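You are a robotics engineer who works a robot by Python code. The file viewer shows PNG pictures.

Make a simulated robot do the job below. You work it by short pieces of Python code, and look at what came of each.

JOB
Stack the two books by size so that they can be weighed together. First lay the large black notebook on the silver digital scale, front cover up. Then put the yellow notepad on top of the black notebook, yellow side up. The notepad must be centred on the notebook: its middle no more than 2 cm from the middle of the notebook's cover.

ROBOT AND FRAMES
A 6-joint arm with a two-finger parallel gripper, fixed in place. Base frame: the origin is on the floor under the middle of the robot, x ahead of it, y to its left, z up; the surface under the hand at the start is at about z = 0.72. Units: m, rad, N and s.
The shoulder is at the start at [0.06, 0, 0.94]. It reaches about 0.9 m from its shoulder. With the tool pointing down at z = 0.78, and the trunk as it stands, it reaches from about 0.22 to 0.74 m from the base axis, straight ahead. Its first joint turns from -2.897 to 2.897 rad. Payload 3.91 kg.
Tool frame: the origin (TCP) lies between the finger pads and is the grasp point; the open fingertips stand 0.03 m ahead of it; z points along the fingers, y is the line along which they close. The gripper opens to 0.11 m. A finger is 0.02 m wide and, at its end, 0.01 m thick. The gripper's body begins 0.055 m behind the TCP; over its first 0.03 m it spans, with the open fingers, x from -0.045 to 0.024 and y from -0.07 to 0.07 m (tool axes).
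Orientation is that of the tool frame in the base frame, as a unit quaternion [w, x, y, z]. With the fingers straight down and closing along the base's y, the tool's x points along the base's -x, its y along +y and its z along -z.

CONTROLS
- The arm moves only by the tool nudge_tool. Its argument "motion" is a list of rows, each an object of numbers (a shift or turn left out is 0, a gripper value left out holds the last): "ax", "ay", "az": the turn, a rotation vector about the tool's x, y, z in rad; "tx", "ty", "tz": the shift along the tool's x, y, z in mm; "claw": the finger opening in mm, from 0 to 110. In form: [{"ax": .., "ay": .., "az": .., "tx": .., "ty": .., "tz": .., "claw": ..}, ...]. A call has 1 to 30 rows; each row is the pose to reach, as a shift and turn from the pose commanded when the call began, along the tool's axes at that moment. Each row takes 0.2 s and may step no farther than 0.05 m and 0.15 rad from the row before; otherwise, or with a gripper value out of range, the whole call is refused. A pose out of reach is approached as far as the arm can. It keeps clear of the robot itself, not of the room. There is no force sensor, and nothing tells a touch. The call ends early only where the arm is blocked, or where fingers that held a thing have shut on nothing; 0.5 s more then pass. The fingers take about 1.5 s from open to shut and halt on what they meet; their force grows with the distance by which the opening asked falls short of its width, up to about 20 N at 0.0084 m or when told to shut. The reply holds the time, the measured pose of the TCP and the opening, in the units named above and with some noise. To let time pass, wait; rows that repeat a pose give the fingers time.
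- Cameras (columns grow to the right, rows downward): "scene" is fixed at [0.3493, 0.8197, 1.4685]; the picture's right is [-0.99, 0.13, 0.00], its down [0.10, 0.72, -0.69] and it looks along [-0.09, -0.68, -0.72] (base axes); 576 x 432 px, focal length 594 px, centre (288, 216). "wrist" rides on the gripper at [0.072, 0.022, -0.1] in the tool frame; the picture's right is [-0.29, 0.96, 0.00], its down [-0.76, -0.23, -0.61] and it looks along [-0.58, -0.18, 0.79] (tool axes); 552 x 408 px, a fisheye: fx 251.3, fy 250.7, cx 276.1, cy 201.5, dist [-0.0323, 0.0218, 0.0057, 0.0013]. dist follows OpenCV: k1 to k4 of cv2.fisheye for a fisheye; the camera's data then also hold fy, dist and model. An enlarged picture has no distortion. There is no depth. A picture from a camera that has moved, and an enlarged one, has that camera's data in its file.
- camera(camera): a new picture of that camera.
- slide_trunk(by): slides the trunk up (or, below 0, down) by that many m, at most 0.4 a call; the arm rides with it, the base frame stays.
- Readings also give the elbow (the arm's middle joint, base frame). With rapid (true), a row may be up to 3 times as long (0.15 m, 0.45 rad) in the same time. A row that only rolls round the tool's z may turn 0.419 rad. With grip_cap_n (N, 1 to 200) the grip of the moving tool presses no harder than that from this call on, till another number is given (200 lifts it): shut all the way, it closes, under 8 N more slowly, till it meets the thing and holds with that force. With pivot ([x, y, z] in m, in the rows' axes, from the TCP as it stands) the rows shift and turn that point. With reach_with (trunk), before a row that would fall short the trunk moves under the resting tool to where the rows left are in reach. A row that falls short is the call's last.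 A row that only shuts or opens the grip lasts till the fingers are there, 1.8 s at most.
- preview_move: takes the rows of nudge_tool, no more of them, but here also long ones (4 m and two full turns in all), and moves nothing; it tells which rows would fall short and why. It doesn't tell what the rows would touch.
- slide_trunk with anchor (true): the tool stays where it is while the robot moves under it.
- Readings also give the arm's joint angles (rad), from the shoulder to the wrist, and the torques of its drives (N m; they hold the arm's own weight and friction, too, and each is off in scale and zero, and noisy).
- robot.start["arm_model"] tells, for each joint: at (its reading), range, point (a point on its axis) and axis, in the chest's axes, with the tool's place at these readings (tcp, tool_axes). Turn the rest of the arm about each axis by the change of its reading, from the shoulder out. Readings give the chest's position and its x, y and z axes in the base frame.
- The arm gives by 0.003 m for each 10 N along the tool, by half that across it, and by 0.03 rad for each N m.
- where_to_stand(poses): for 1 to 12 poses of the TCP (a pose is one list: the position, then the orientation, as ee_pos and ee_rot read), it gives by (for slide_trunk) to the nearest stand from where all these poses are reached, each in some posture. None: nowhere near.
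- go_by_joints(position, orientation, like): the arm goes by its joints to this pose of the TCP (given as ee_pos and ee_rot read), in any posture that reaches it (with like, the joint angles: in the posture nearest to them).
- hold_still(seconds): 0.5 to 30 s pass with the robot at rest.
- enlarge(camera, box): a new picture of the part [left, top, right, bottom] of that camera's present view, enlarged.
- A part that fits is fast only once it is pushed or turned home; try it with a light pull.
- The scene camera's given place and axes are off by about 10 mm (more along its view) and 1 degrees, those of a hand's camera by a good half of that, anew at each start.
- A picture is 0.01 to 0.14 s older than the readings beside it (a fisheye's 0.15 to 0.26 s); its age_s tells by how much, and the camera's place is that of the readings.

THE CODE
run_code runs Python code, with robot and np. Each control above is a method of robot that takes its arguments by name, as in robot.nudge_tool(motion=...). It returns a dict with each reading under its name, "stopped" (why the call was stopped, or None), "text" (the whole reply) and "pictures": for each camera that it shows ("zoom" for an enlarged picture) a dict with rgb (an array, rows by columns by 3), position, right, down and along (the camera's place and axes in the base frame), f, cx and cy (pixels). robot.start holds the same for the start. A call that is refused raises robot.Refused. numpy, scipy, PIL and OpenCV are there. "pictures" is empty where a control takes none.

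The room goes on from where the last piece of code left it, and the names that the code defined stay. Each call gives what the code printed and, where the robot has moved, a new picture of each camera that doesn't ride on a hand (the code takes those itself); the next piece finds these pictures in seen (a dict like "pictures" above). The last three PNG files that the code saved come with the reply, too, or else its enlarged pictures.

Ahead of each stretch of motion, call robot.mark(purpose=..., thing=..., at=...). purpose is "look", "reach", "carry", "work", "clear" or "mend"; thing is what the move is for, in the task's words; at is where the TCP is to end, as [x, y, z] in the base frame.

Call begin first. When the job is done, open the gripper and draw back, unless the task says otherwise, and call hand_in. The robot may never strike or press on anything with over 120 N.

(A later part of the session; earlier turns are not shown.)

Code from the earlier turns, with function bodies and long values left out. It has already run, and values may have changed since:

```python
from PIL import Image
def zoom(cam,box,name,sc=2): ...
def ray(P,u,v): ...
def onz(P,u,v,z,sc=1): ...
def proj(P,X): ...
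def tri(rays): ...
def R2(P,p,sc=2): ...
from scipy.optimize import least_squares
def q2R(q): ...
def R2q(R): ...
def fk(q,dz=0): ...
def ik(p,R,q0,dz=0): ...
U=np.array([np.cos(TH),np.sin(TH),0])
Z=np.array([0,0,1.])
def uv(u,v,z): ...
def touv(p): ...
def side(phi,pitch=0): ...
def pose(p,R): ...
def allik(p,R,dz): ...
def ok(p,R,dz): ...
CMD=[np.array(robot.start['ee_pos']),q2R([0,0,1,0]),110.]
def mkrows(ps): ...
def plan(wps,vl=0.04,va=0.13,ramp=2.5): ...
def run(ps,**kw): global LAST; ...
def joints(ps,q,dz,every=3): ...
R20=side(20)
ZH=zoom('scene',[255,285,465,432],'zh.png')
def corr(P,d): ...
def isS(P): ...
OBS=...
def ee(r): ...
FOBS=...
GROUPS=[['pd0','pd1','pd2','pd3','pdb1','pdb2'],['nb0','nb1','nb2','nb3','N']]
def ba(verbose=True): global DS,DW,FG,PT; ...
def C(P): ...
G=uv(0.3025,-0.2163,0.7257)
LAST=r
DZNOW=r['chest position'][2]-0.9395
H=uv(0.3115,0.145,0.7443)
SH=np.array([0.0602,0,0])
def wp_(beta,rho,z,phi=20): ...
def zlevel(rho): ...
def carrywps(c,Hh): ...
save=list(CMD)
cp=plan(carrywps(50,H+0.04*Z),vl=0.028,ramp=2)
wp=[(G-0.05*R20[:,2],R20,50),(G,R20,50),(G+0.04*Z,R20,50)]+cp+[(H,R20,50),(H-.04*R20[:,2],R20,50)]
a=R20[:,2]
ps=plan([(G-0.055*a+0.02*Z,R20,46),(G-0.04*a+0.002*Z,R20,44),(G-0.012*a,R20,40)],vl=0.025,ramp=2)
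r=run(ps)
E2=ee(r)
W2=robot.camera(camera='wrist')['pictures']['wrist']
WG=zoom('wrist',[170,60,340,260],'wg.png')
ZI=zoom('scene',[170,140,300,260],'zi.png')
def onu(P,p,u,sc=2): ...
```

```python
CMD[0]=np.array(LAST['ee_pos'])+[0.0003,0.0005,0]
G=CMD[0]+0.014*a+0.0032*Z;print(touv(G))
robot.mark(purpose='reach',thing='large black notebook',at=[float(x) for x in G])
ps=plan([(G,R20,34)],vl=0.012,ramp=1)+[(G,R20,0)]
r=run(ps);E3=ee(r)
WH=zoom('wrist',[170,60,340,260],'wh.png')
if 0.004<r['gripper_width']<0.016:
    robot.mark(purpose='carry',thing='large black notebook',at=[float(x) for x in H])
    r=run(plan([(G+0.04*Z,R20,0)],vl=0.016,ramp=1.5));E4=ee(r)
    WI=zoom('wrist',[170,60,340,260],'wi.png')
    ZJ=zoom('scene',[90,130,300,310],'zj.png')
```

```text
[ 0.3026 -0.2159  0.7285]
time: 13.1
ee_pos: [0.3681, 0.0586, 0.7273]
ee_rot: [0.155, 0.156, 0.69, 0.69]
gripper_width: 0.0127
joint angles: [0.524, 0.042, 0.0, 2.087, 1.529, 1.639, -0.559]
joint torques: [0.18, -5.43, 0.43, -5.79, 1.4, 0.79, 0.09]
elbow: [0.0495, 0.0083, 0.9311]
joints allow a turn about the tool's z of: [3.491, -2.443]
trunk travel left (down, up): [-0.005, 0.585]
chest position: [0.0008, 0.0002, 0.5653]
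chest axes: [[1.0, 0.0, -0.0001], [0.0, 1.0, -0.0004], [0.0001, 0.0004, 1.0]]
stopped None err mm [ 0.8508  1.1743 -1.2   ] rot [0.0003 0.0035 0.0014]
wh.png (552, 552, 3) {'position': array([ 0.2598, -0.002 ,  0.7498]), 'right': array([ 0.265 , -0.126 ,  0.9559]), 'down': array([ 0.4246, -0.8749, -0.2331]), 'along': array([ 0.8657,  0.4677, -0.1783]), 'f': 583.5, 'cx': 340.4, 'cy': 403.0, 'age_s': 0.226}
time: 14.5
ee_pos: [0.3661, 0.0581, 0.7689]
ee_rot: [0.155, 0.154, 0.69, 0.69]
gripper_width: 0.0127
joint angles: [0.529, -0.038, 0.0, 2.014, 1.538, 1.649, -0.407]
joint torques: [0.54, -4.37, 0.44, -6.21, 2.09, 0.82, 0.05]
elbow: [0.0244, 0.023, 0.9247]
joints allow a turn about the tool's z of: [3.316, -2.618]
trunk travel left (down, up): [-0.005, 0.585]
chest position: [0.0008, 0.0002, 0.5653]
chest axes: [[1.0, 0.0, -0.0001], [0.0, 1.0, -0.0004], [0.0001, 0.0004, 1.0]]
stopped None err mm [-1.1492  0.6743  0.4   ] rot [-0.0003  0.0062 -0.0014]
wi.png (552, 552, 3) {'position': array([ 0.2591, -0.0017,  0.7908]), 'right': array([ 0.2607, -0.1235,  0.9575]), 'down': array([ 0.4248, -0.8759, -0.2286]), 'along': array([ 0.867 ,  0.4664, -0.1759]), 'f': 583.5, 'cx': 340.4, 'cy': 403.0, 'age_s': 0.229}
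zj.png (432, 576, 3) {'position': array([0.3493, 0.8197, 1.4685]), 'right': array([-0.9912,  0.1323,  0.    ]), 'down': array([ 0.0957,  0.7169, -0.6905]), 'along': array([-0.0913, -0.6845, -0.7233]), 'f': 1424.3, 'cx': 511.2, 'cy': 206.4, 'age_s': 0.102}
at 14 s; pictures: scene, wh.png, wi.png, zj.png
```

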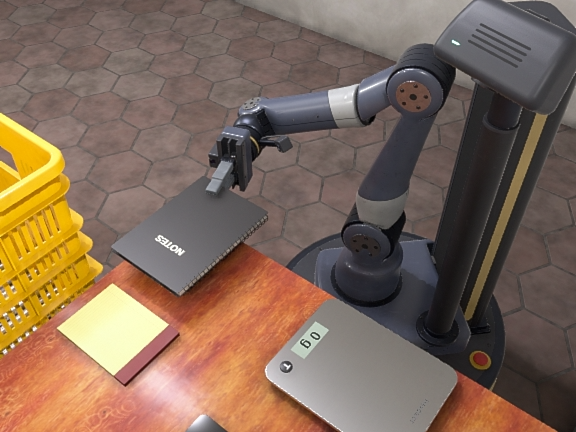

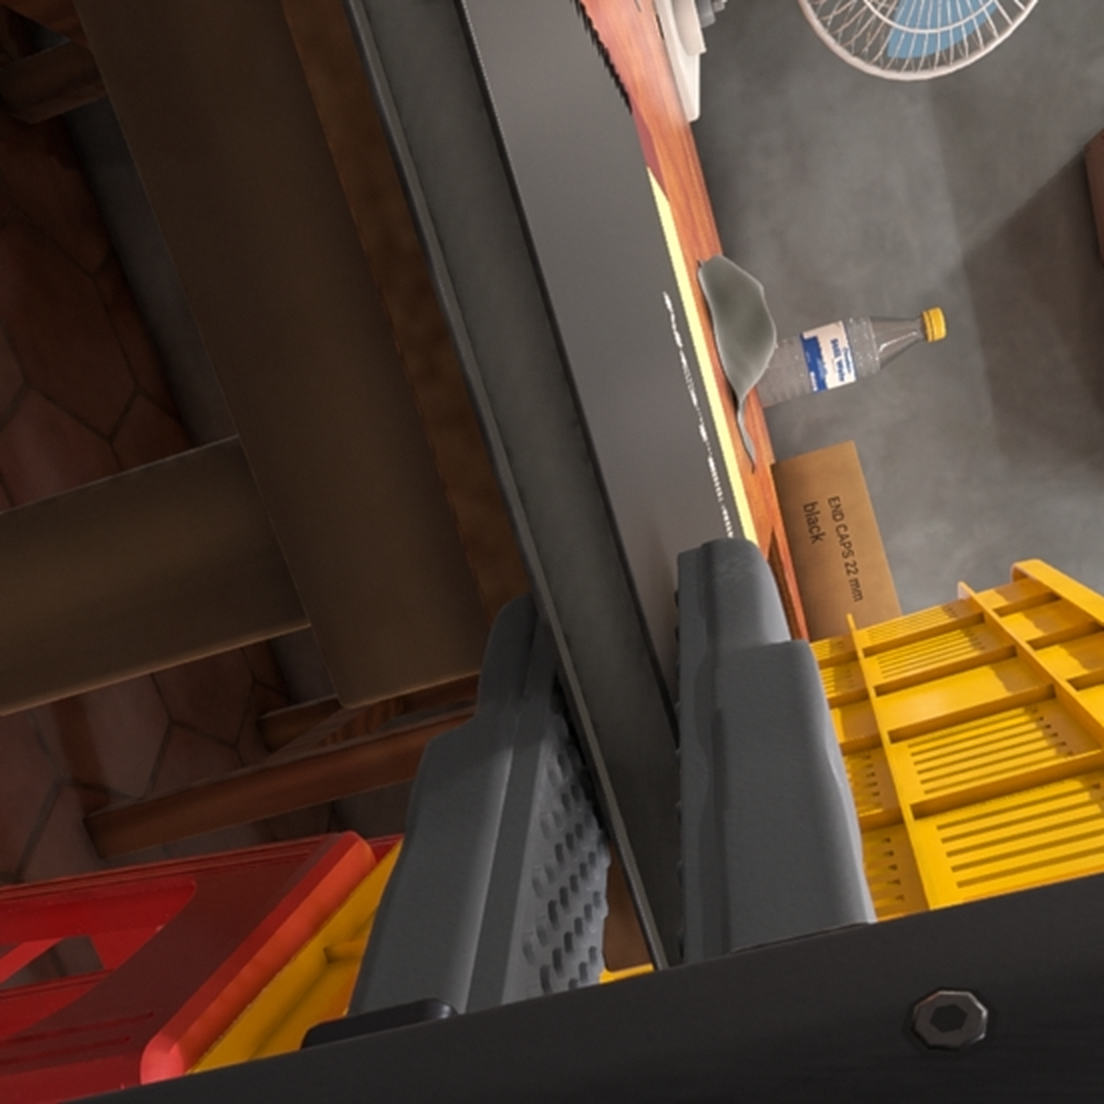

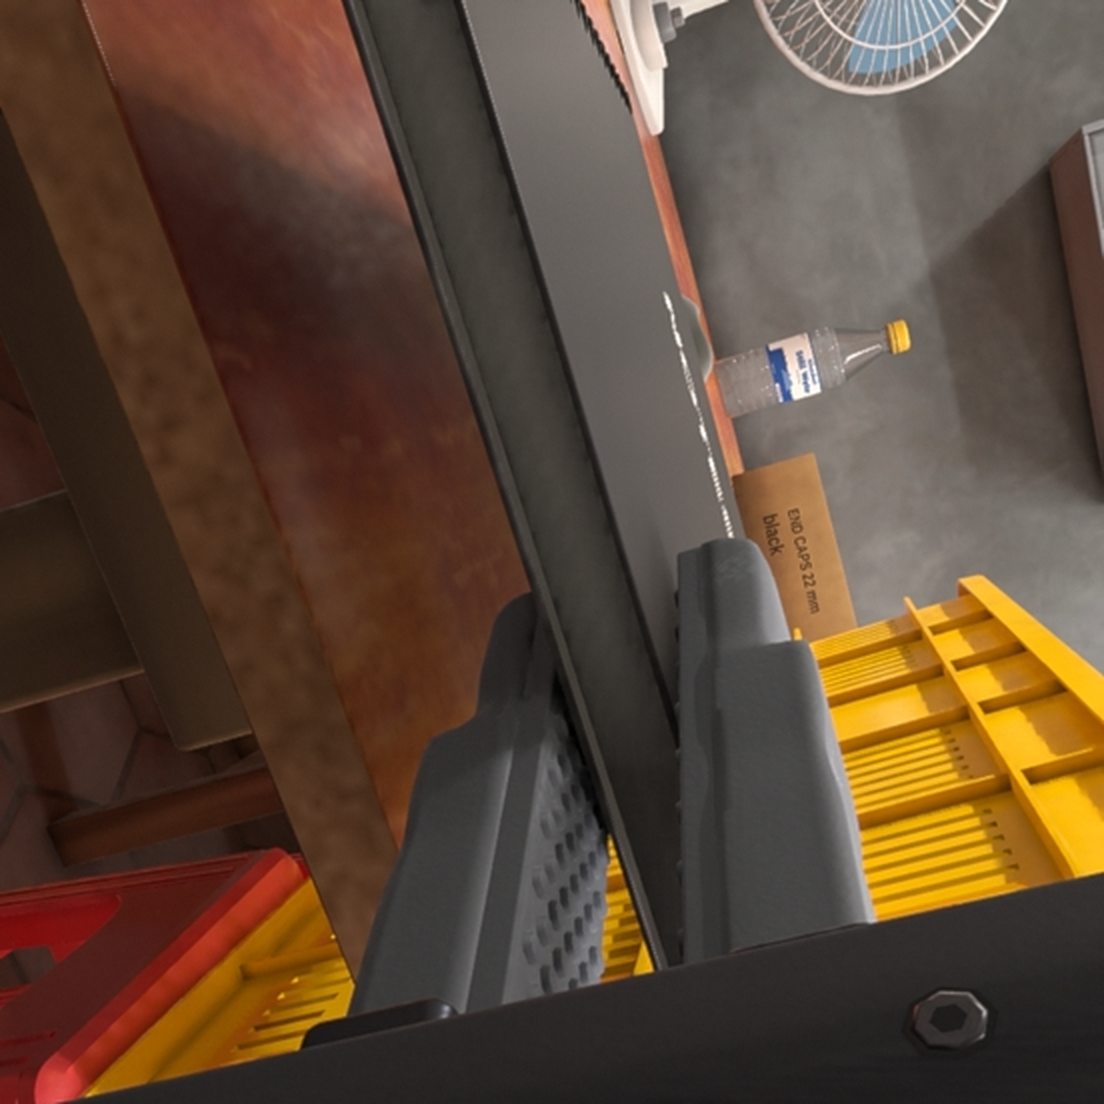

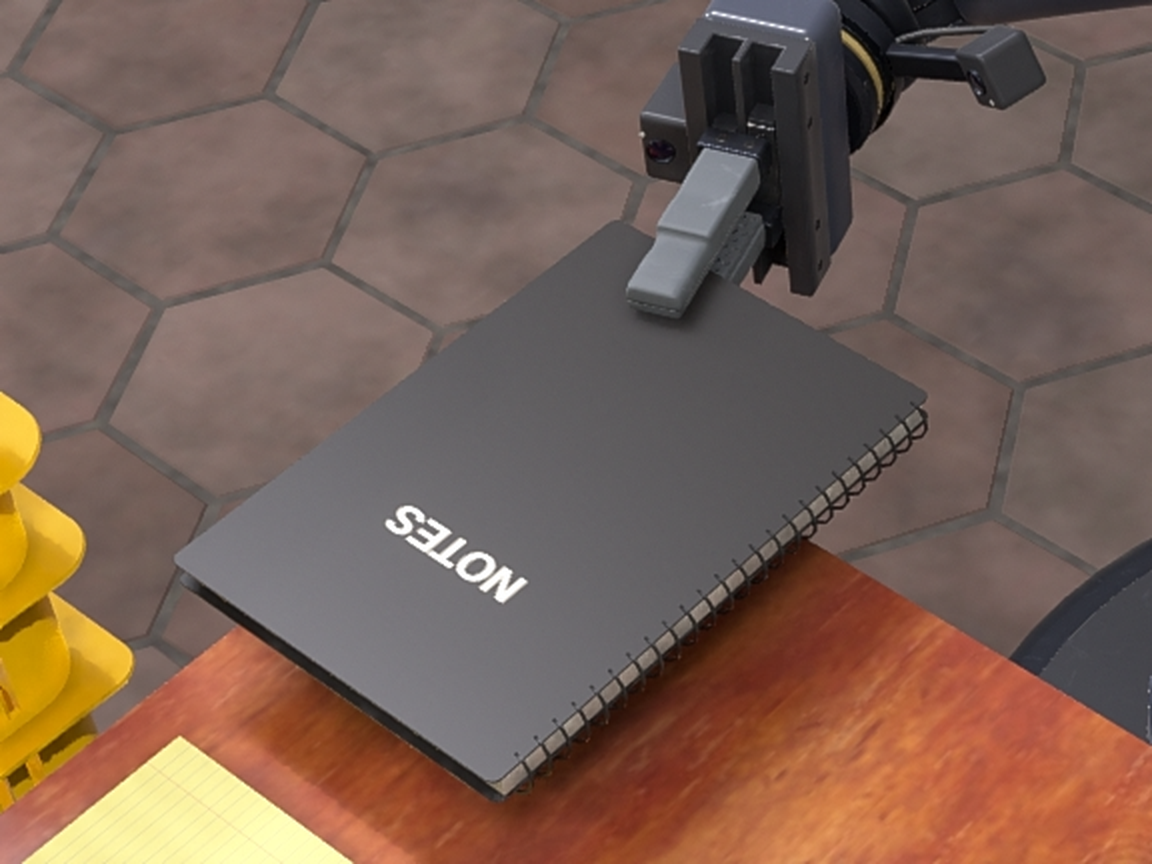

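```python
H=uv(0.3115,0.145,0.7455)
cp=plan(carrywps(0,H+0.03*Z),vl=0.026,ramp=2.5)
pv=robot.preview_move(motion=mkrows(cp))['text'];print(len(cp),pv)
if 'every row' in pv:
    robot.mark(purpose='carry',thing='large black notebook',at=[float(x) for x in H])
    r=run(cp);E5=ee(r)
    W5=robot.camera(camera='wrist')['pictures']['wrist']
    Image.fromarray(W5['rgb']).resize((1104,816),Image.LANCZOS).save('w5.png')
    WJ=zoom('wrist',[120,40,340,270],'wj.png')
    ZK=zoom('scene',[255,240,511,432],'zk.png')
```

```text
24 every row is in reach
time: 20.5
ee_pos: [0.1205, 0.3219, 0.7738]
ee_rot: [0.154, 0.155, 0.69, 0.69]
gripper_width: 0.0127
joint angles: [-1.768, -0.435, 0.0, 2.239, 1.269, -0.675, 0.38]
joint torques: [-0.19, 1.06, 0.14, -9.04, -1.18, -0.99, 0.02]
elbow: [0.0954, -0.1777, 0.8829]
joints allow a turn about the tool's z of: [2.618, -3.316]
trunk travel left (down, up): [-0.005, 0.585]
chest position: [-0.0005, 0.001, 0.5646]
chest axes: [[1.0, 0.0, 0.0002], [0.0, 1.0, -0.0005], [-0.0002, 0.0005, 1.0]]
stopped None err mm [-0.6071  0.3563 -1.7   ] rot [0.0003 0.0062 0.0014]
wj.png (552, 552, 3) {'position': array([0.013 , 0.2625, 0.7967]), 'right': array([ 0.2609, -0.124 ,  0.9574]), 'down': array([ 0.425 , -0.8756, -0.2293]), 'along': array([ 0.8667,  0.4668, -0.1758]), 'f': 445.0, 'cx': 402.7, 'cy': 405.5, 'age_s': 0.208}
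zk.png (432, 576, 3) {'position': array([0.3493, 0.8197, 1.4685]), 'right': array([-0.9912,  0.1323,  0.    ]), 'down': array([ 0.0957,  0.7169, -0.6905]), 'along': array([-0.0913, -0.6845, -0.7233]), 'f': 1335.3, 'cx': 74.2, 'cy': -54.0, 'age_s': 0.081}
at 20 s; pictures: scene, w5.png, wj.png, zk.png
```

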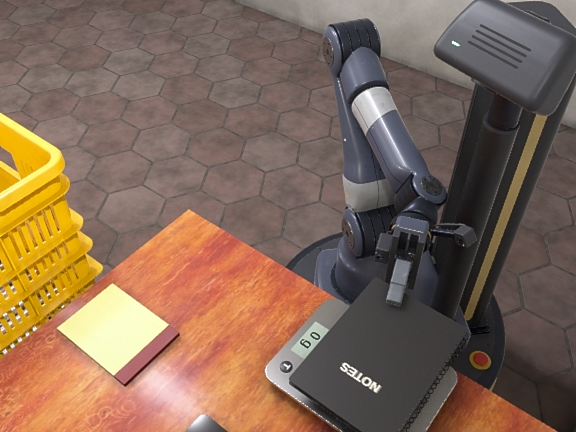

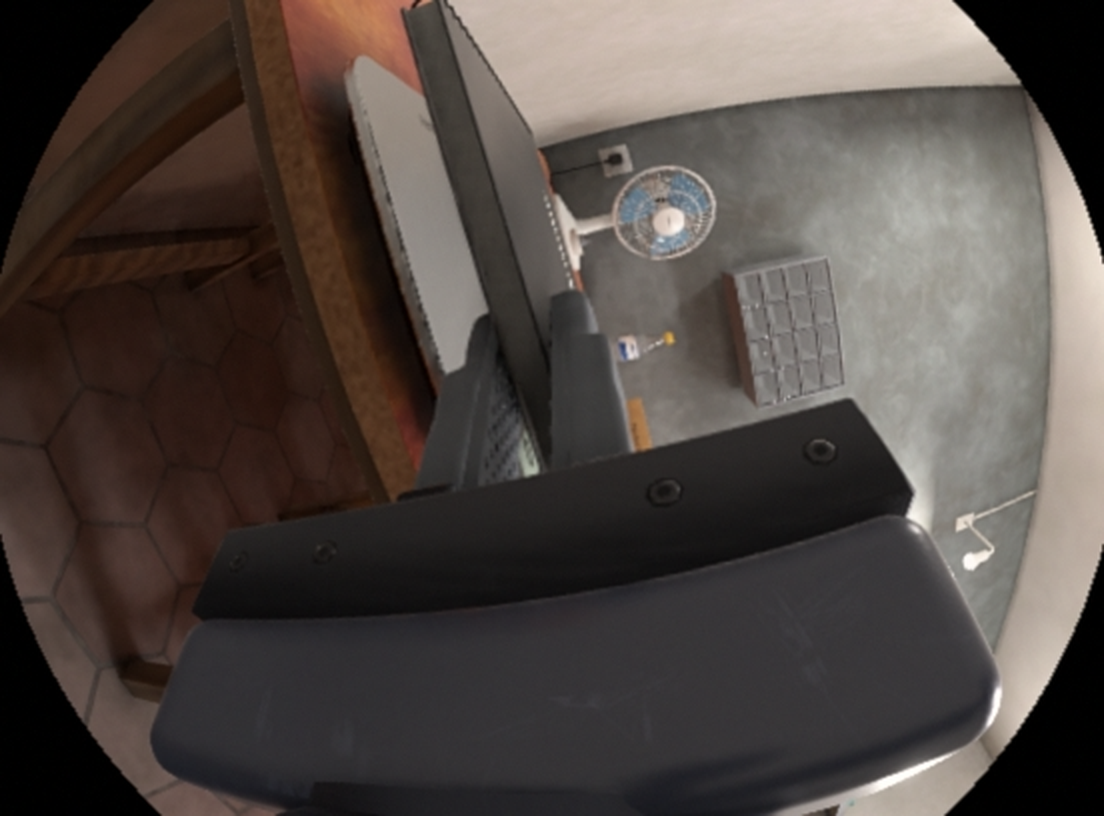

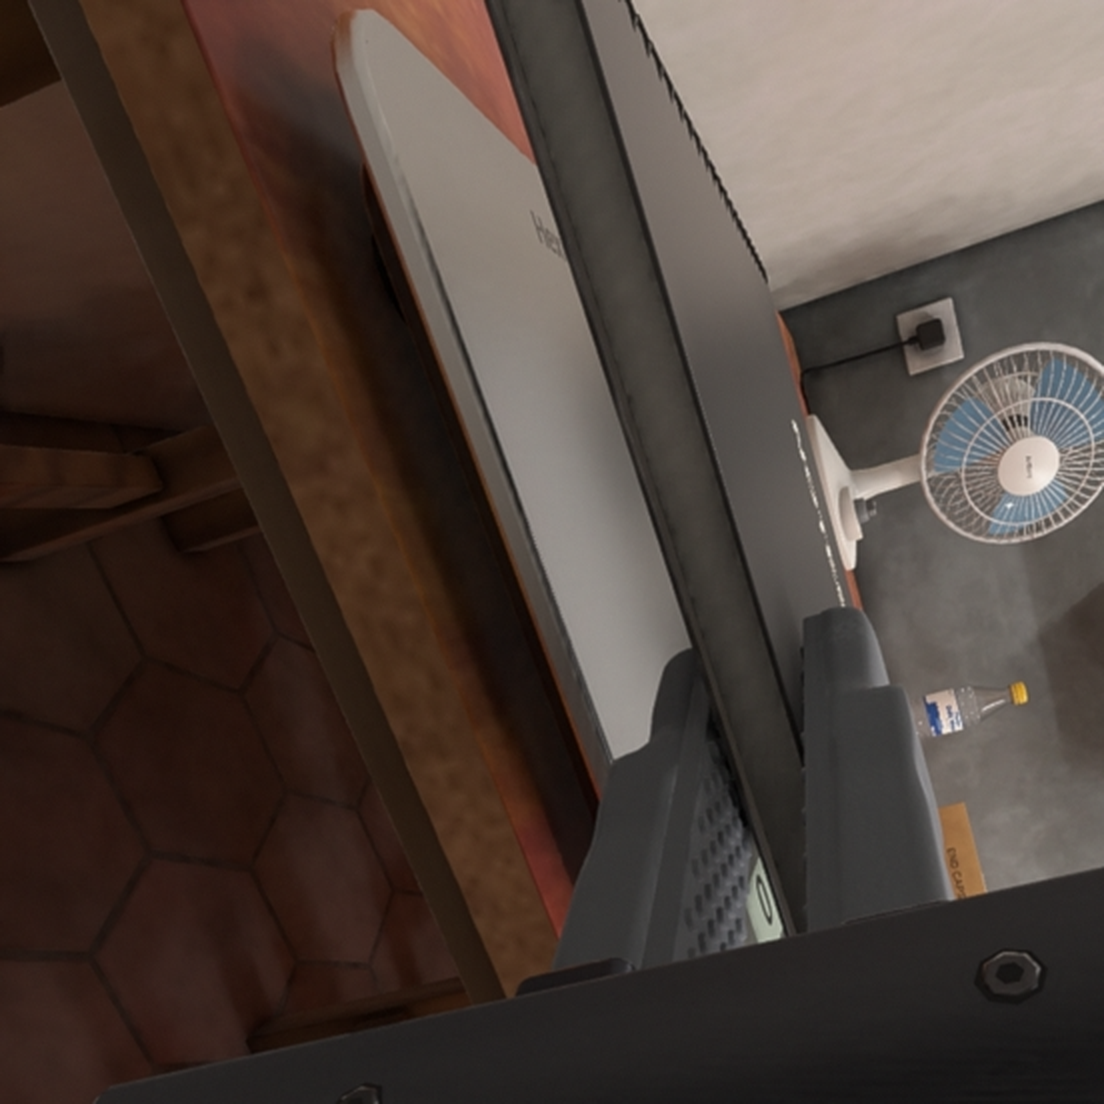

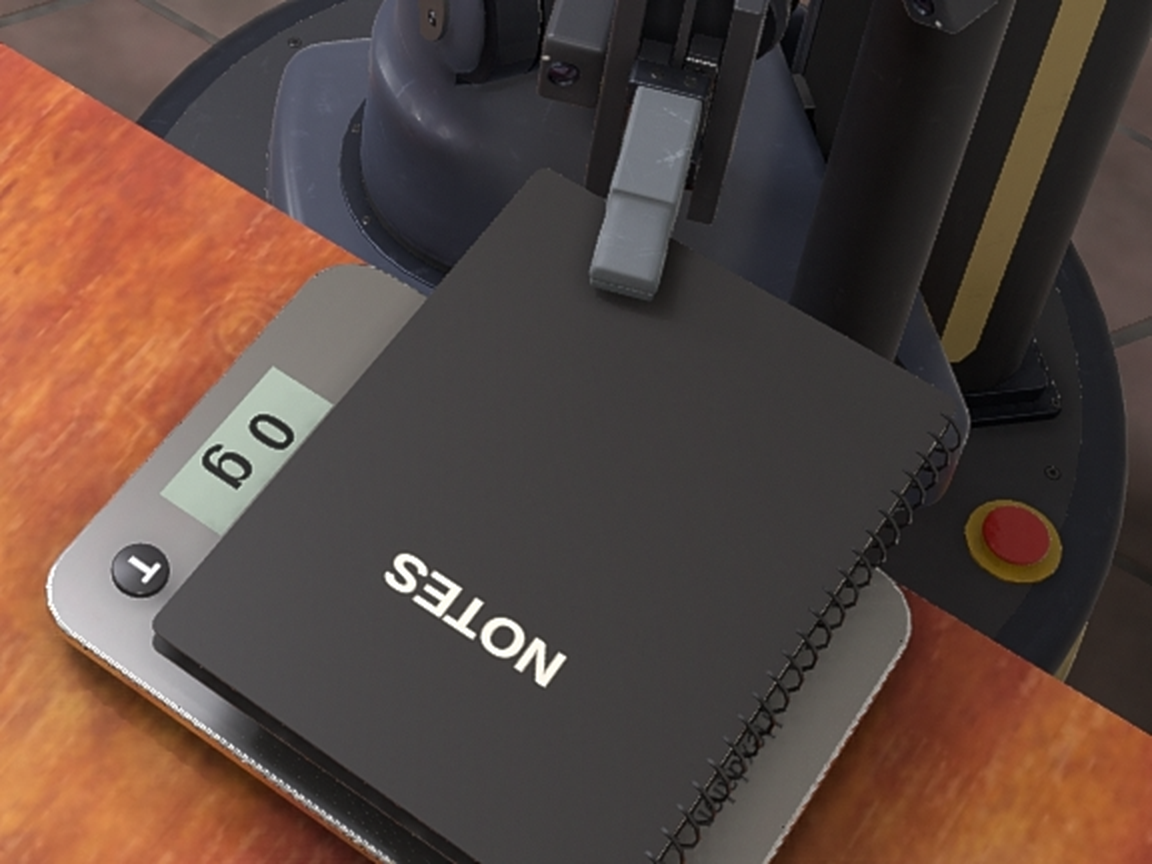

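```python
FOBS+=[(E2,1,1,ZI,(474,452),3),(E2,-1,1,ZI,(397,432),3),(E4,1,1,ZJ,(679,320),2),(E4,-1,1,ZJ,(626,307),2),(E5,1,1,ZK,(653,301),2),(E5,-1,1,ZK,(590,288),2)]
OBS+=[('Hx',WJ,(532,211),3),('Hx',ZH,(954,693),2)]
GROUPS.append(['Hx','ds0'])
ba()
zs=PT['ds0'][2]
for z in (zs-.002,zs,zs+.002):
    print(z,'scene edge',[touv(onz(C(ZH),*p,z-.001,2)) for p in [(500,160),(1050,493)]],'wrist edge',[touv(onz(C(WJ),*p,z-.001,2)) for p in [(440,345),(590,750)]])
for z in (.718,.72,.722):
    print(z,'table',[touv(onz(C(ZH),*p,z,2)) for p in [(232,0),(1150,553)]],[touv(onz(C(WJ),*p,z,2)) for p in [(183,0),(560,955)]])
print('tip',touv(E5[0]+E5[1]@[-.01,-.007,.0303]))
print('nb',[touv(onz(C(ZK),*p,E5[0][2]+.006,2)) for p in [(543,163),(147,632),(963,404)]])
```

```text
cost 34.753030983467966 78 DS [ 0.005  -0.0016 -0.0006  0.01   -0.0023 -0.0055] DW [ 0.0041  0.0005 -0.0044 -0.0066  0.0017  0.0011] FG [-0.0001  0.0012 -0.0008]
Hx [0.1108 0.4744 0.7385] uv [0.4111 0.2614 0.7385] [0.0007 0.0009 0.0007]
N [0.4256 0.2015 0.7314] uv [ 0.4451 -0.1538  0.7314] [0.0004 0.0006 0.0005]
T [0.2911 0.401  0.7403] uv [0.4886 0.0828 0.7403] [0.0006 0.0009 0.001 ]
ds0 [0.2822 0.3745 0.7382] uv [0.4637 0.0701 0.7382] [0.0006 0.0007 0.0007]
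nb0 [0.541  0.1785 0.7311] uv [ 0.5115 -0.251   0.7311] [0.0009 0.0012 0.0007]
nb1 [0.3922 0.0283 0.7311] uv [ 0.3    -0.2542  0.7311] [0.0008 0.0012 0.0007]
nb2 [0.2884 0.1333 0.7311] uv [ 0.2993 -0.1065  0.7311] [0.0007 0.0012 0.0006]
nb3 [0.436  0.2826 0.7312] uv [ 0.5093 -0.1032  0.7312] [0.0008 0.0009 0.0007]
pd0 [0.5439 0.2133 0.7262] uv [ 0.5379 -0.2281  0.7262] [0.0005 0.0007 0.0007]
pd1 [0.4395 0.3186 0.7267] uv [ 0.5369 -0.0799  0.7267] [0.0005 0.0006 0.0007]
pd1b [0.4395 0.3182 0.719 ] uv [ 0.5367 -0.0802  0.719 ] [0.0005 0.0006 0.0008]
pd2 [0.5139 0.3928 0.7263] uv [ 0.642  -0.0789  0.7263] [0.0007 0.0007 0.0008]
pd3 [0.6186 0.2876 0.726 ] uv [ 0.6432 -0.2273  0.726 ] [0.0007 0.0008 0.0008]
pdb1 [0.4546 0.3028 0.7265] uv [ 0.5366 -0.1017  0.7265] [0.0005 0.0006 0.0007]
pdb2 [0.5293 0.3771 0.7262] uv [ 0.6421 -0.1009  0.7262] [0.0007 0.0007 0.0008]
[(27, 'nb2', array([-2. , -0.5])), (41, 'F', array([-2.4, -0. ])), (46, 'F', array([1.3, 2.1])), (47, 'F', array([0.2, 2.1])), (51, 'F', array([ 1.9, -0.8])), (52, 'F', array([ 2.3, -0.4]))]
0.736247359935501 scene edge [array([0.3474, 0.0857, 0.7352]), array([0.3459, 0.2534, 0.7352])] wrist edge [array([0.3463, 0.2243, 0.7352]), array([0.3478, 0.1527, 0.7352])]
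0.738247359935501 scene edge [array([0.3486, 0.0864, 0.7372]), array([0.3472, 0.2536, 0.7372])] wrist edge [array([0.3415, 0.2229, 0.7372]), array([0.343 , 0.1535, 0.7372])]
0.740247359935501 scene edge [array([0.3499, 0.0871, 0.7392]), array([0.3485, 0.2539, 0.7392])] wrist edge [array([0.3368, 0.2215, 0.7392]), array([0.3382, 0.1542, 0.7392])]
0.718 table [array([ 0.3378, -0.0147,  0.718 ]), array([0.3344, 0.2794, 0.718 ])] [array([0.3412, 0.2761, 0.718 ]), array([0.3403, 0.1163, 0.718 ])]
0.72 table [array([ 0.339 , -0.0138,  0.72  ]), array([0.3357, 0.2796, 0.72  ])] [array([0.3375, 0.2738, 0.72  ]), array([0.3367, 0.1178, 0.72  ])]
0.722 table [array([ 0.3403, -0.0128,  0.722 ]), array([0.337 , 0.2798, 0.722 ])] [array([0.3339, 0.2714, 0.722 ]), array([0.333 , 0.1193, 0.722 ])]
tip [0.3432 0.1469 0.7668]
nb [array([0.3079, 0.1076, 0.7798]), array([0.5215, 0.1107, 0.7798]), array([0.3075, 0.258 , 0.7798])]
at 20 s; pictures: none, as the robot has not moved
```

```python
H=uv(0.3105,0.145,0.7450)
robot.mark(purpose='carry',thing='large black notebook',at=[float(x) for x in H])
r=run(plan([(H,R20,0)],vl=0.01,ramp=2));E6=ee(r);print(touv(E6[0]))
WK=zoom('wrist',[120,40,340,270],'wk.png')
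ZL=zoom('scene',[255,240,511,432],'zl.png')
```

```text
time: 22.0
ee_pos: [0.1207, 0.3206, 0.7444]
ee_rot: [0.155, 0.154, 0.689, 0.691]
gripper_width: 0.0127
joint angles: [-1.773, -0.391, 0.0, 2.314, 1.138, -0.724, 0.552]
joint torques: [-0.13, 0.02, 0.03, -8.76, -1.16, -1.27, 0.0]
elbow: [0.0926, -0.1624, 0.8893]
joints allow a turn about the tool's z of: [2.443, -3.491]
trunk travel left (down, up): [-0.005, 0.585]
chest position: [-0.0005, 0.001, 0.5646]
chest axes: [[1.0, 0.0, 0.0002], [0.0, 1.0, -0.0005], [-0.0002, 0.0005, 1.0]]
stopped None err mm [ 0.3074 -0.244  -0.6   ] rot [-0.0031  0.0062 -0.0008]
[0.3105 0.1446 0.7444]
wk.png (552, 552, 3) {'position': array([0.0129, 0.2616, 0.7666]), 'right': array([ 0.2598, -0.1245,  0.9576]), 'down': array([ 0.4252, -0.8756, -0.2292]), 'along': array([ 0.867 ,  0.4667, -0.1746]), 'f': 445.0, 'cx': 402.7, 'cy': 405.5, 'age_s': 0.211}
zl.png (432, 576, 3) {'position': array([0.3493, 0.8197, 1.4685]), 'right': array([-0.9912,  0.1323,  0.    ]), 'down': array([ 0.0957,  0.7169, -0.6905]), 'along': array([-0.0913, -0.6845, -0.7233]), 'f': 1335.3, 'cx': 74.2, 'cy': -54.0, 'age_s': 0.084}
at 22 s; pictures: scene, wk.png, zl.png
```

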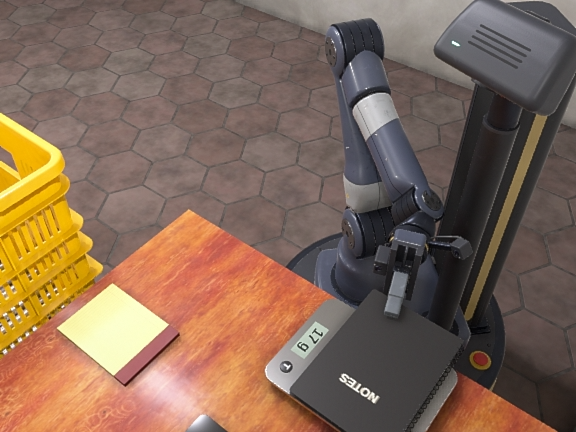

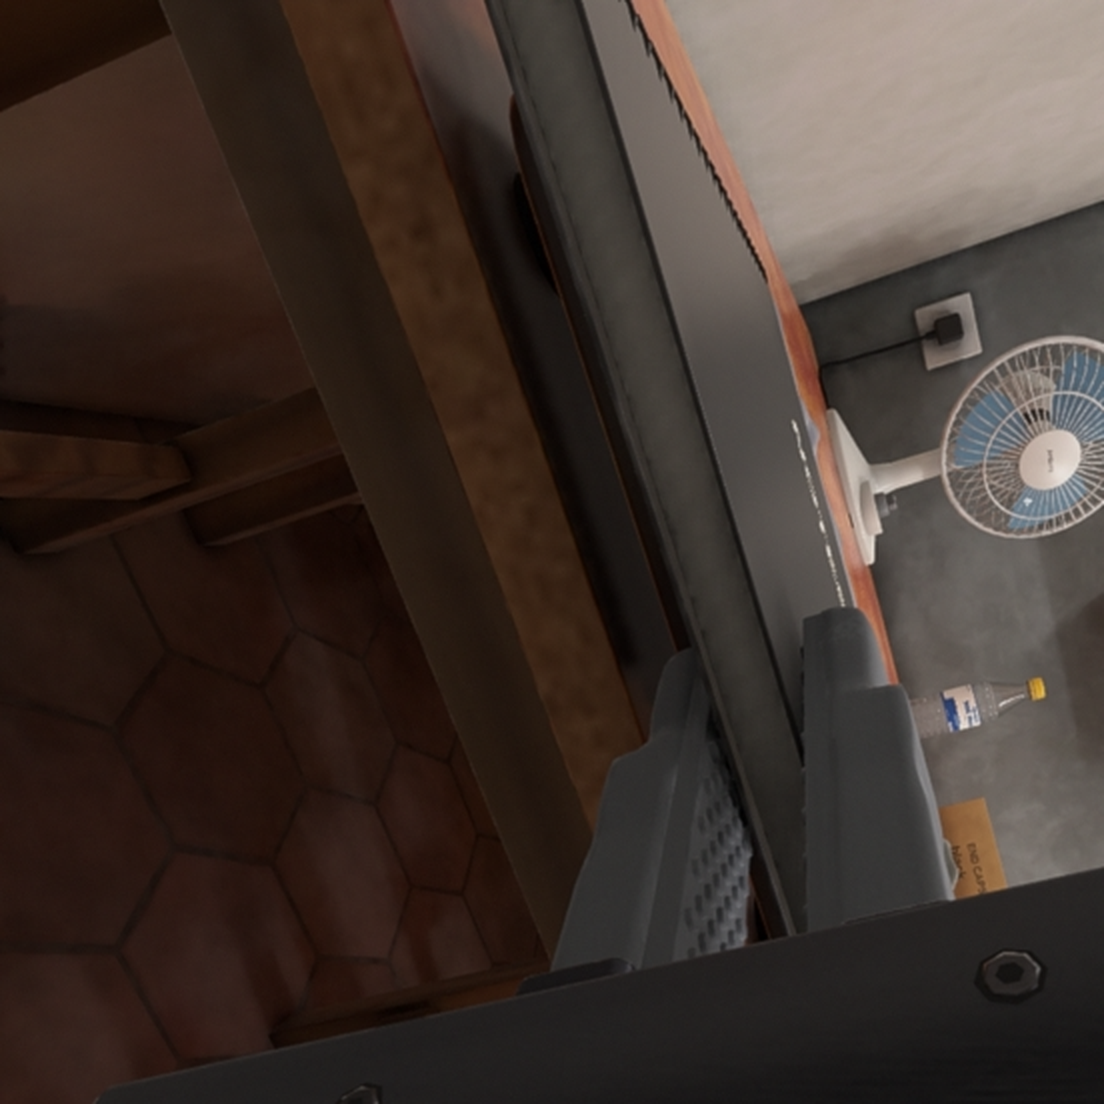

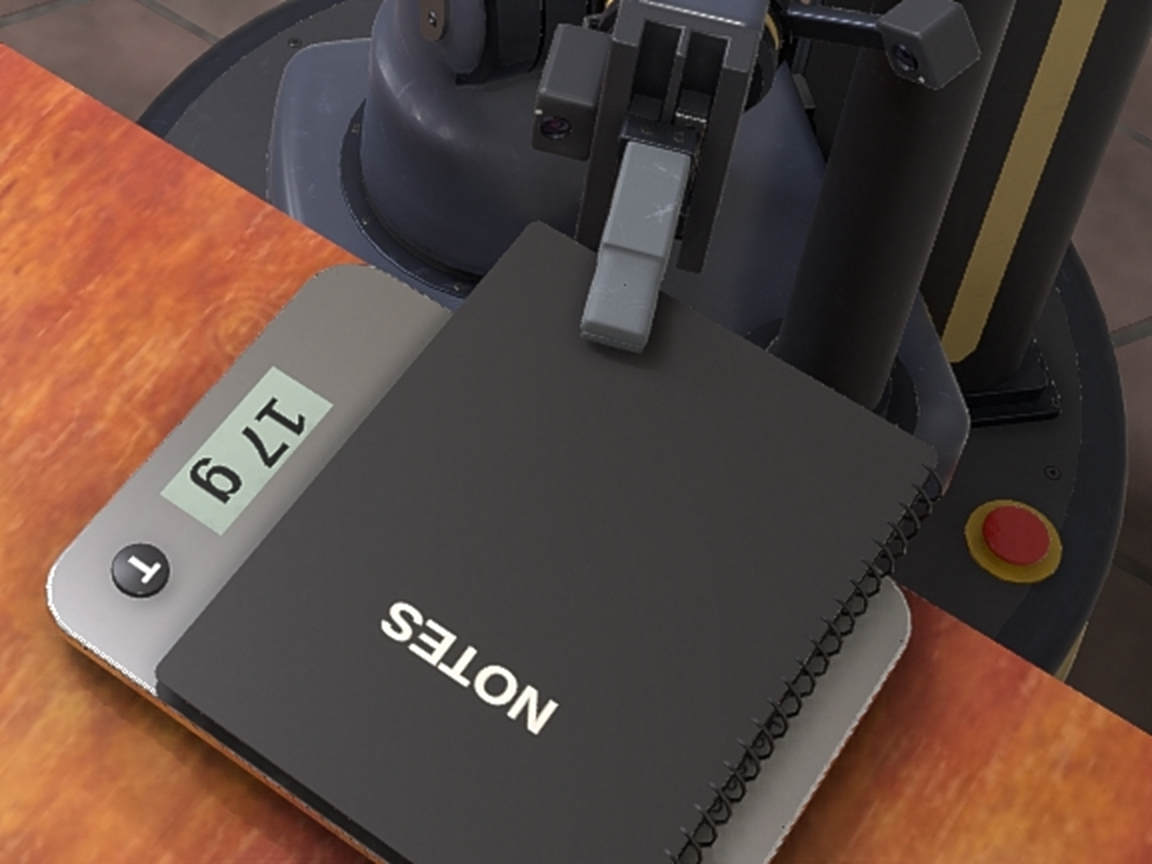

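```python
best=None
for u_,v_,ph in ((0.266,0.129,20),(0.266,0.122,20),(0.266,0.132,24),(0.267,0.138,28)):
    RT=uv(u_,v_,0.7450);save=CMD[2];CMD[2]=21
    ps=[(CMD[0],R20,21)]+plan([((CMD[0]+RT)/2,side((20+ph)/2),21),(RT,side(ph),26)],vl=0.014,ramp=1.5);CMD[2]=save
    pv=robot.preview_move(motion=mkrows(ps))['text'];print(u_,v_,ph,pv)
    if 'every row' in pv and best is None: best=(ps,RT)
if best:
    robot.mark(purpose='clear',thing='large black notebook',at=[float(x) for x in best[1]])
    r=run(best[0]);E7=ee(r);print(touv(E7[0]),'tip',touv(E7[0]+E7[1]@[-.01,-.007,.0303]))
    ZM=zoom('scene',[255,240,511,432],'zm.png')
    WL=zoom('wrist',[120,40,340,270],'wl.png')
```

```text
0.266 0.129 20 every row is in reach
0.266 0.122 20 every row is in reach
0.266 0.132 24 every row is in reach
0.267 0.138 28 every row is in reach
time: 24.5
ee_pos: [0.1008, 0.2783, 0.7448]
ee_rot: [0.158, 0.157, 0.689, 0.69]
gripper_width: 0.025
joint angles: [-2.049, -0.534, 0.0, 2.374, 1.372, -0.953, 0.332]
joint torques: [-0.09, 4.32, 0.16, -6.55, -0.96, -0.55, 0.09]
elbow: [0.1601, -0.1855, 0.8655]
joints allow a turn about the tool's z of: [2.618, -3.316]
trunk travel left (down, up): [-0.005, 0.585]
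chest position: [-0.0005, 0.0009, 0.5646]
chest axes: [[1.0, 0.0, 0.0001], [0.0, 1.0, -0.0003], [-0.0001, 0.0003, 1.0]]
stopped None err mm [ 1.0068  0.0226 -0.2   ] rot [-0.0017 -0.0023 -0.0011]
[0.2667 0.1283 0.7448] tip [0.2986 0.1292 0.7379]
zm.png (432, 576, 3) {'position': array([0.3493, 0.8197, 1.4685]), 'right': array([-0.9912,  0.1323,  0.    ]), 'down': array([ 0.0957,  0.7169, -0.6905]), 'along': array([-0.0913, -0.6845, -0.7233]), 'f': 1335.3, 'cx': 74.2, 'cy': -54.0, 'age_s': 0.106}
wl.png (552, 552, 3) {'position': array([-0.0074,  0.2184,  0.7652]), 'right': array([ 0.2592, -0.1254,  0.9576]), 'down': array([ 0.4226, -0.8769, -0.2293]), 'along': array([ 0.8684,  0.4642, -0.1742]), 'f': 445.0, 'cx': 402.7, 'cy': 405.5, 'age_s': 0.233}
at 25 s; pictures: scene, zm.png, wl.png
```

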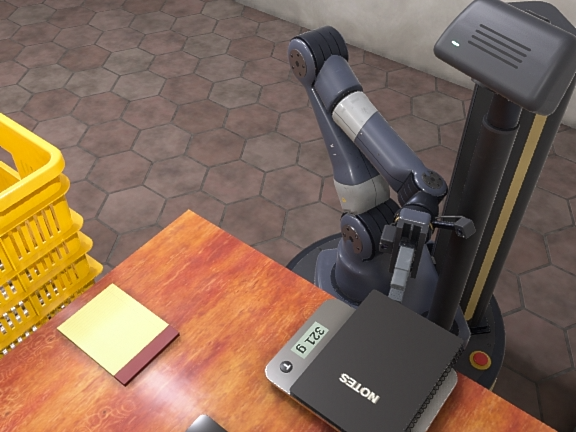

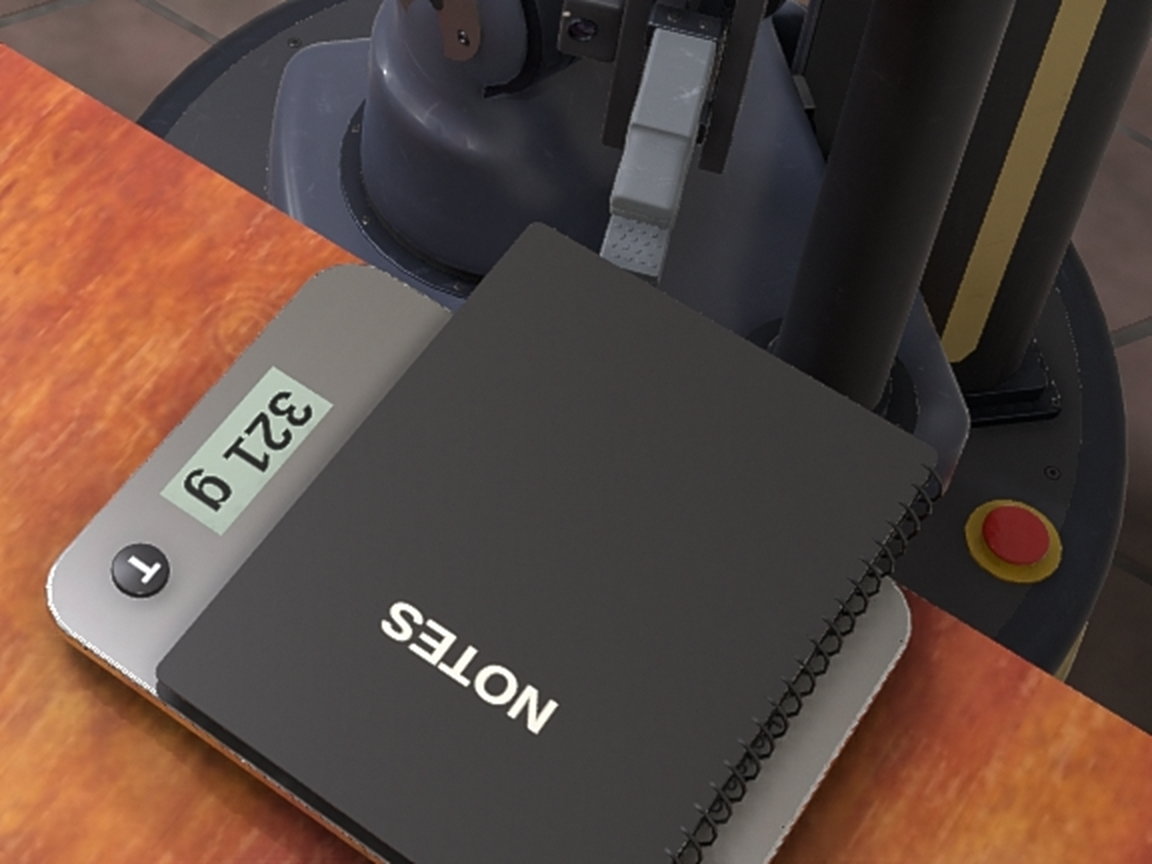

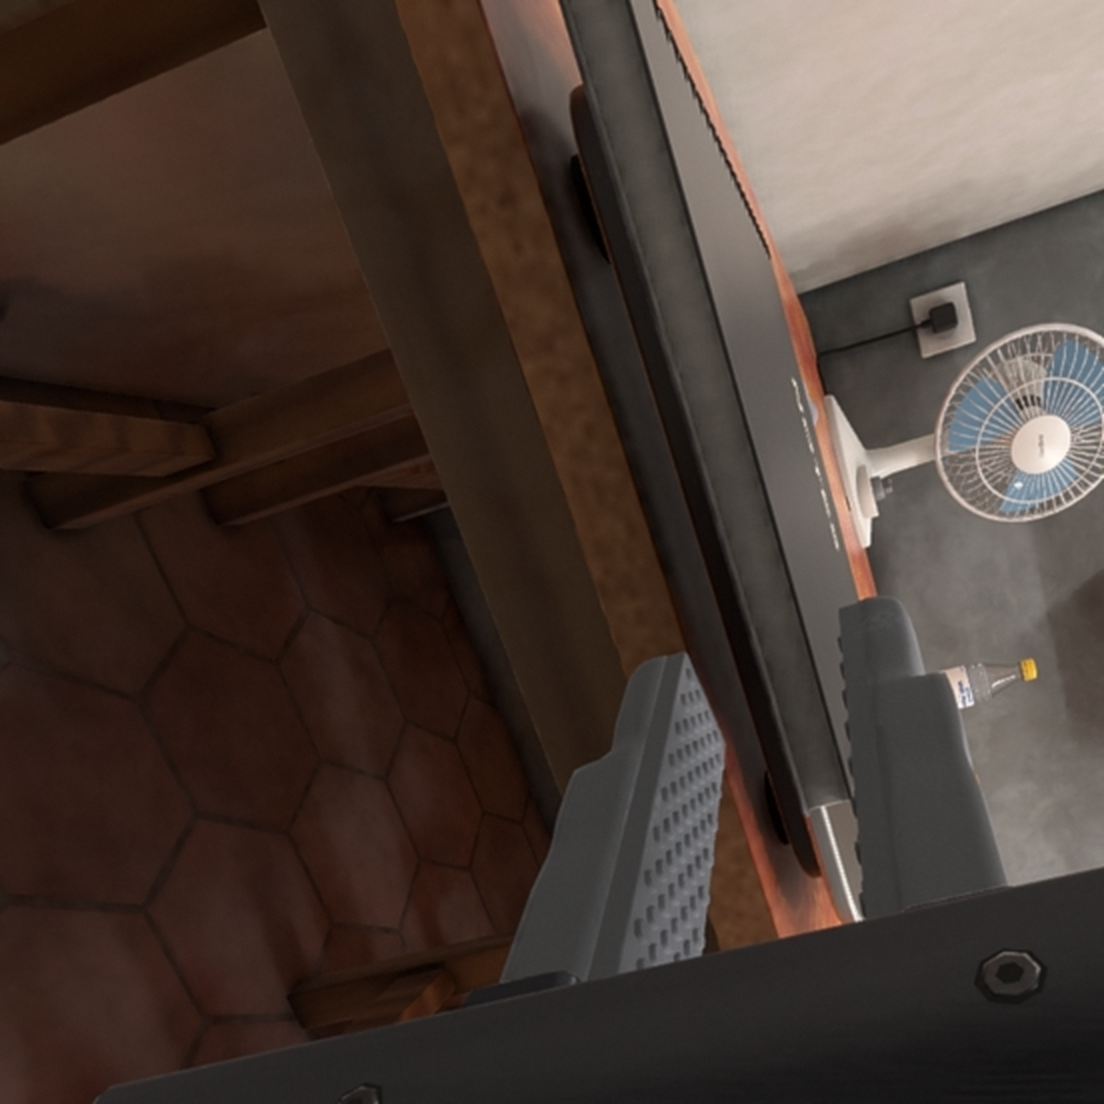

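```python
NBC=np.array([onz(C(ZM),*p,0.7503,2) for p in [(535,218),(152,680),(941,448)]]);print(touv(NBC))
NBM=(NBC[1]+NBC[2])/2;print('nb mid',NBM,touv(NBM))
d=NBC[1]-NBC[0];NBANG=np.degrees(np.arctan2(d[1],d[0]));d=NBC[2]-NBC[0];print(NBANG,np.degrees(np.arctan2(d[1],d[0]))-90)
PM=(PT['pd0']+PT['pd1']+PT['pd2']+PT['pd3'])/4;d=PT['pd1']-PT['pd0']+PT['pd2']-PT['pd3'];PANG=np.degrees(np.arctan2(d[1],d[0]))-90;print(PM,PANG)
def down(ang):
    b=np.radians(ang);y=np.array([np.cos(b),np.sin(b),0]);return np.c_[np.cross(y,-Z),y,-Z]
RP=down(PANG);RQ=down(NBANG+90)
for by in (0.12,0.16,0.2):
    dz=DZNOW+by
    print(by,[ok([PM[0],PM[1],z],RP,dz) for z in (.75,.79,.85)],[ok([NBM[0],NBM[1],z],RQ,dz) for z in (.78,.83,.9)])
dz=DZNOW+0.16
q0=np.array(LAST['joint angles']);q1,e=ik(np.array([PM[0],PM[1],.79]),RP,[-.57,.7,0,.9,0,1.5,1.3],dz);print(q1,e)
for s in np.linspace(0,1,11):
    q=q0+(q1-q0)*s;P,Q,pts=fk(q,dz);print(q.round(2),touv(P).round(3),touv(Q[:,2]).round(2),pts[3].round(3),ok(P,Q,dz))
```

```text
[[0.3076 0.108  0.7503]
 [0.5199 0.1114 0.7503]
 [0.3048 0.2562 0.7503]]
nb mid [0.166  0.4198 0.7503] [0.4123 0.1838 0.7503]
45.30942194663302 45.51430377037397
[0.529  0.3031 0.7263] 44.810578030781045
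0.12 [False, False, False] [True, True, False]
0.16 [False, False, False] [True, True, False]
0.2 [False, False, False] [True, True, True]
[-0.5758  0.7336  0.      0.8087 -0.0003  1.6003  1.3645] 1.856987659944856e-12
[-2.05 -0.53  0.    2.37  1.37 -0.95  0.33] [0.266 0.127 0.905] [0.94 0.34 0.  ] [ 0.158 -0.188  1.022] False
[-1.9  -0.41  0.    2.22  1.23 -0.7   0.44] [0.289 0.184 0.943] [0.89 0.46 0.03] [ 0.116 -0.163  1.047] True
[-1.75 -0.28  0.    2.06  1.1  -0.44  0.54] [0.321 0.231 0.967] [0.83 0.56 0.  ] [ 0.084 -0.128  1.066] True
[-1.61 -0.15  0.    1.9   0.96 -0.19  0.64] [0.364 0.263 0.976] [ 0.78  0.63 -0.07] [ 0.064 -0.086  1.079] True
[-1.46 -0.03  0.    1.75  0.82  0.07  0.74] [0.415 0.274 0.968] [ 0.73  0.66 -0.19] [ 0.056 -0.04   1.087] True
[-1.31  0.1   0.    1.59  0.69  0.32  0.85] [0.471 0.26  0.947] [ 0.68  0.64 -0.36] [0.062 0.005 1.09 ] True
[-1.17  0.23  0.    1.43  0.55  0.58  0.95] [0.526 0.219 0.915] [ 0.62  0.56 -0.54] [0.081 0.047 1.086] True
[-1.02  0.35  0.    1.28  0.41  0.83  1.05] [0.572 0.151 0.879] [ 0.54  0.44 -0.72] [0.112 0.082 1.076] True
[-0.87  0.48  0.    1.12  0.27  1.09  1.16] [0.602 0.06  0.843] [ 0.41  0.28 -0.87] [0.152 0.107 1.061] True
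[-0.72  0.61  0.    0.97  0.14  1.34  1.26] [ 0.608 -0.045  0.813] [ 0.23  0.12 -0.97] [0.198 0.12  1.041] False
[-0.58  0.73  0.    0.81 -0.    1.6   1.36] [ 0.59  -0.154  0.79 ] [ 0. -0. -1.] [0.246 0.12  1.015] False
at 25 s; pictures: scene
```

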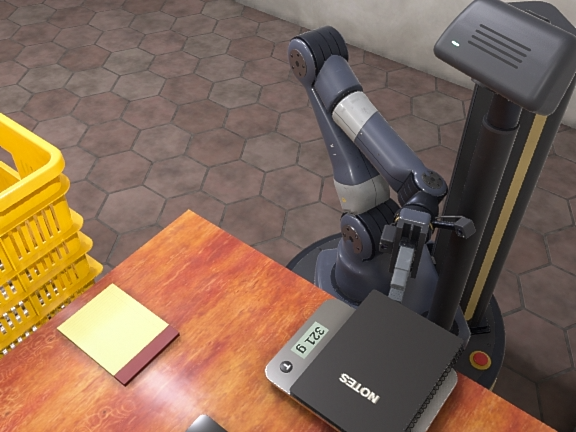

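```python
print(robot.where_to_stand(poses=[pose([PM[0],PM[1],.75],RP),pose([PM[0],PM[1],.82],RP),pose([NBM[0],NBM[1],.78],RQ),pose([NBM[0],NBM[1],.83],RQ)])['text'])
for by in (0.16,0.2,0.24,0.28,0.32,0.375,0.42):
    dz=DZNOW+by
    print(by,[ok([PM[0],PM[1],z],RP,dz) for z in (.75,.79,.82,.85)],[ok([NBM[0],NBM[1],z],RQ,dz) for z in (.78,.83,.9)])
def jpath(q0,q1,dz,n,c0,c1):
    out=[]
    for k in range(1,n+1):
        t=k/n;s=t-np.sin(2*np.pi*t)/(2*np.pi)*0.6
        P,Q,_=fk(q0+(q1-q0)*s,dz);out.append((P,Q,c0+(c1-c0)*min(1,t*1.3)))
    return out
print(robot.preview_move(motion=mkrows(jpath(q0,q1,DZNOW,28,25,110)))['text'])
```

```text
by: 0.4
0.16 [False, False, False, False] [True, True, False]
0.2 [False, False, False, False] [True, True, True]
0.24 [False, False, False, False] [True, True, True]
0.28 [False, False, False, False] [True, True, True]
0.32 [True, False, False, False] [True, True, True]
0.375 [True, True, False, False] [True, True, True]
0.42 [True, True, True, True] [True, True, True]
every row is in reach
at 25 s; pictures: scene
```

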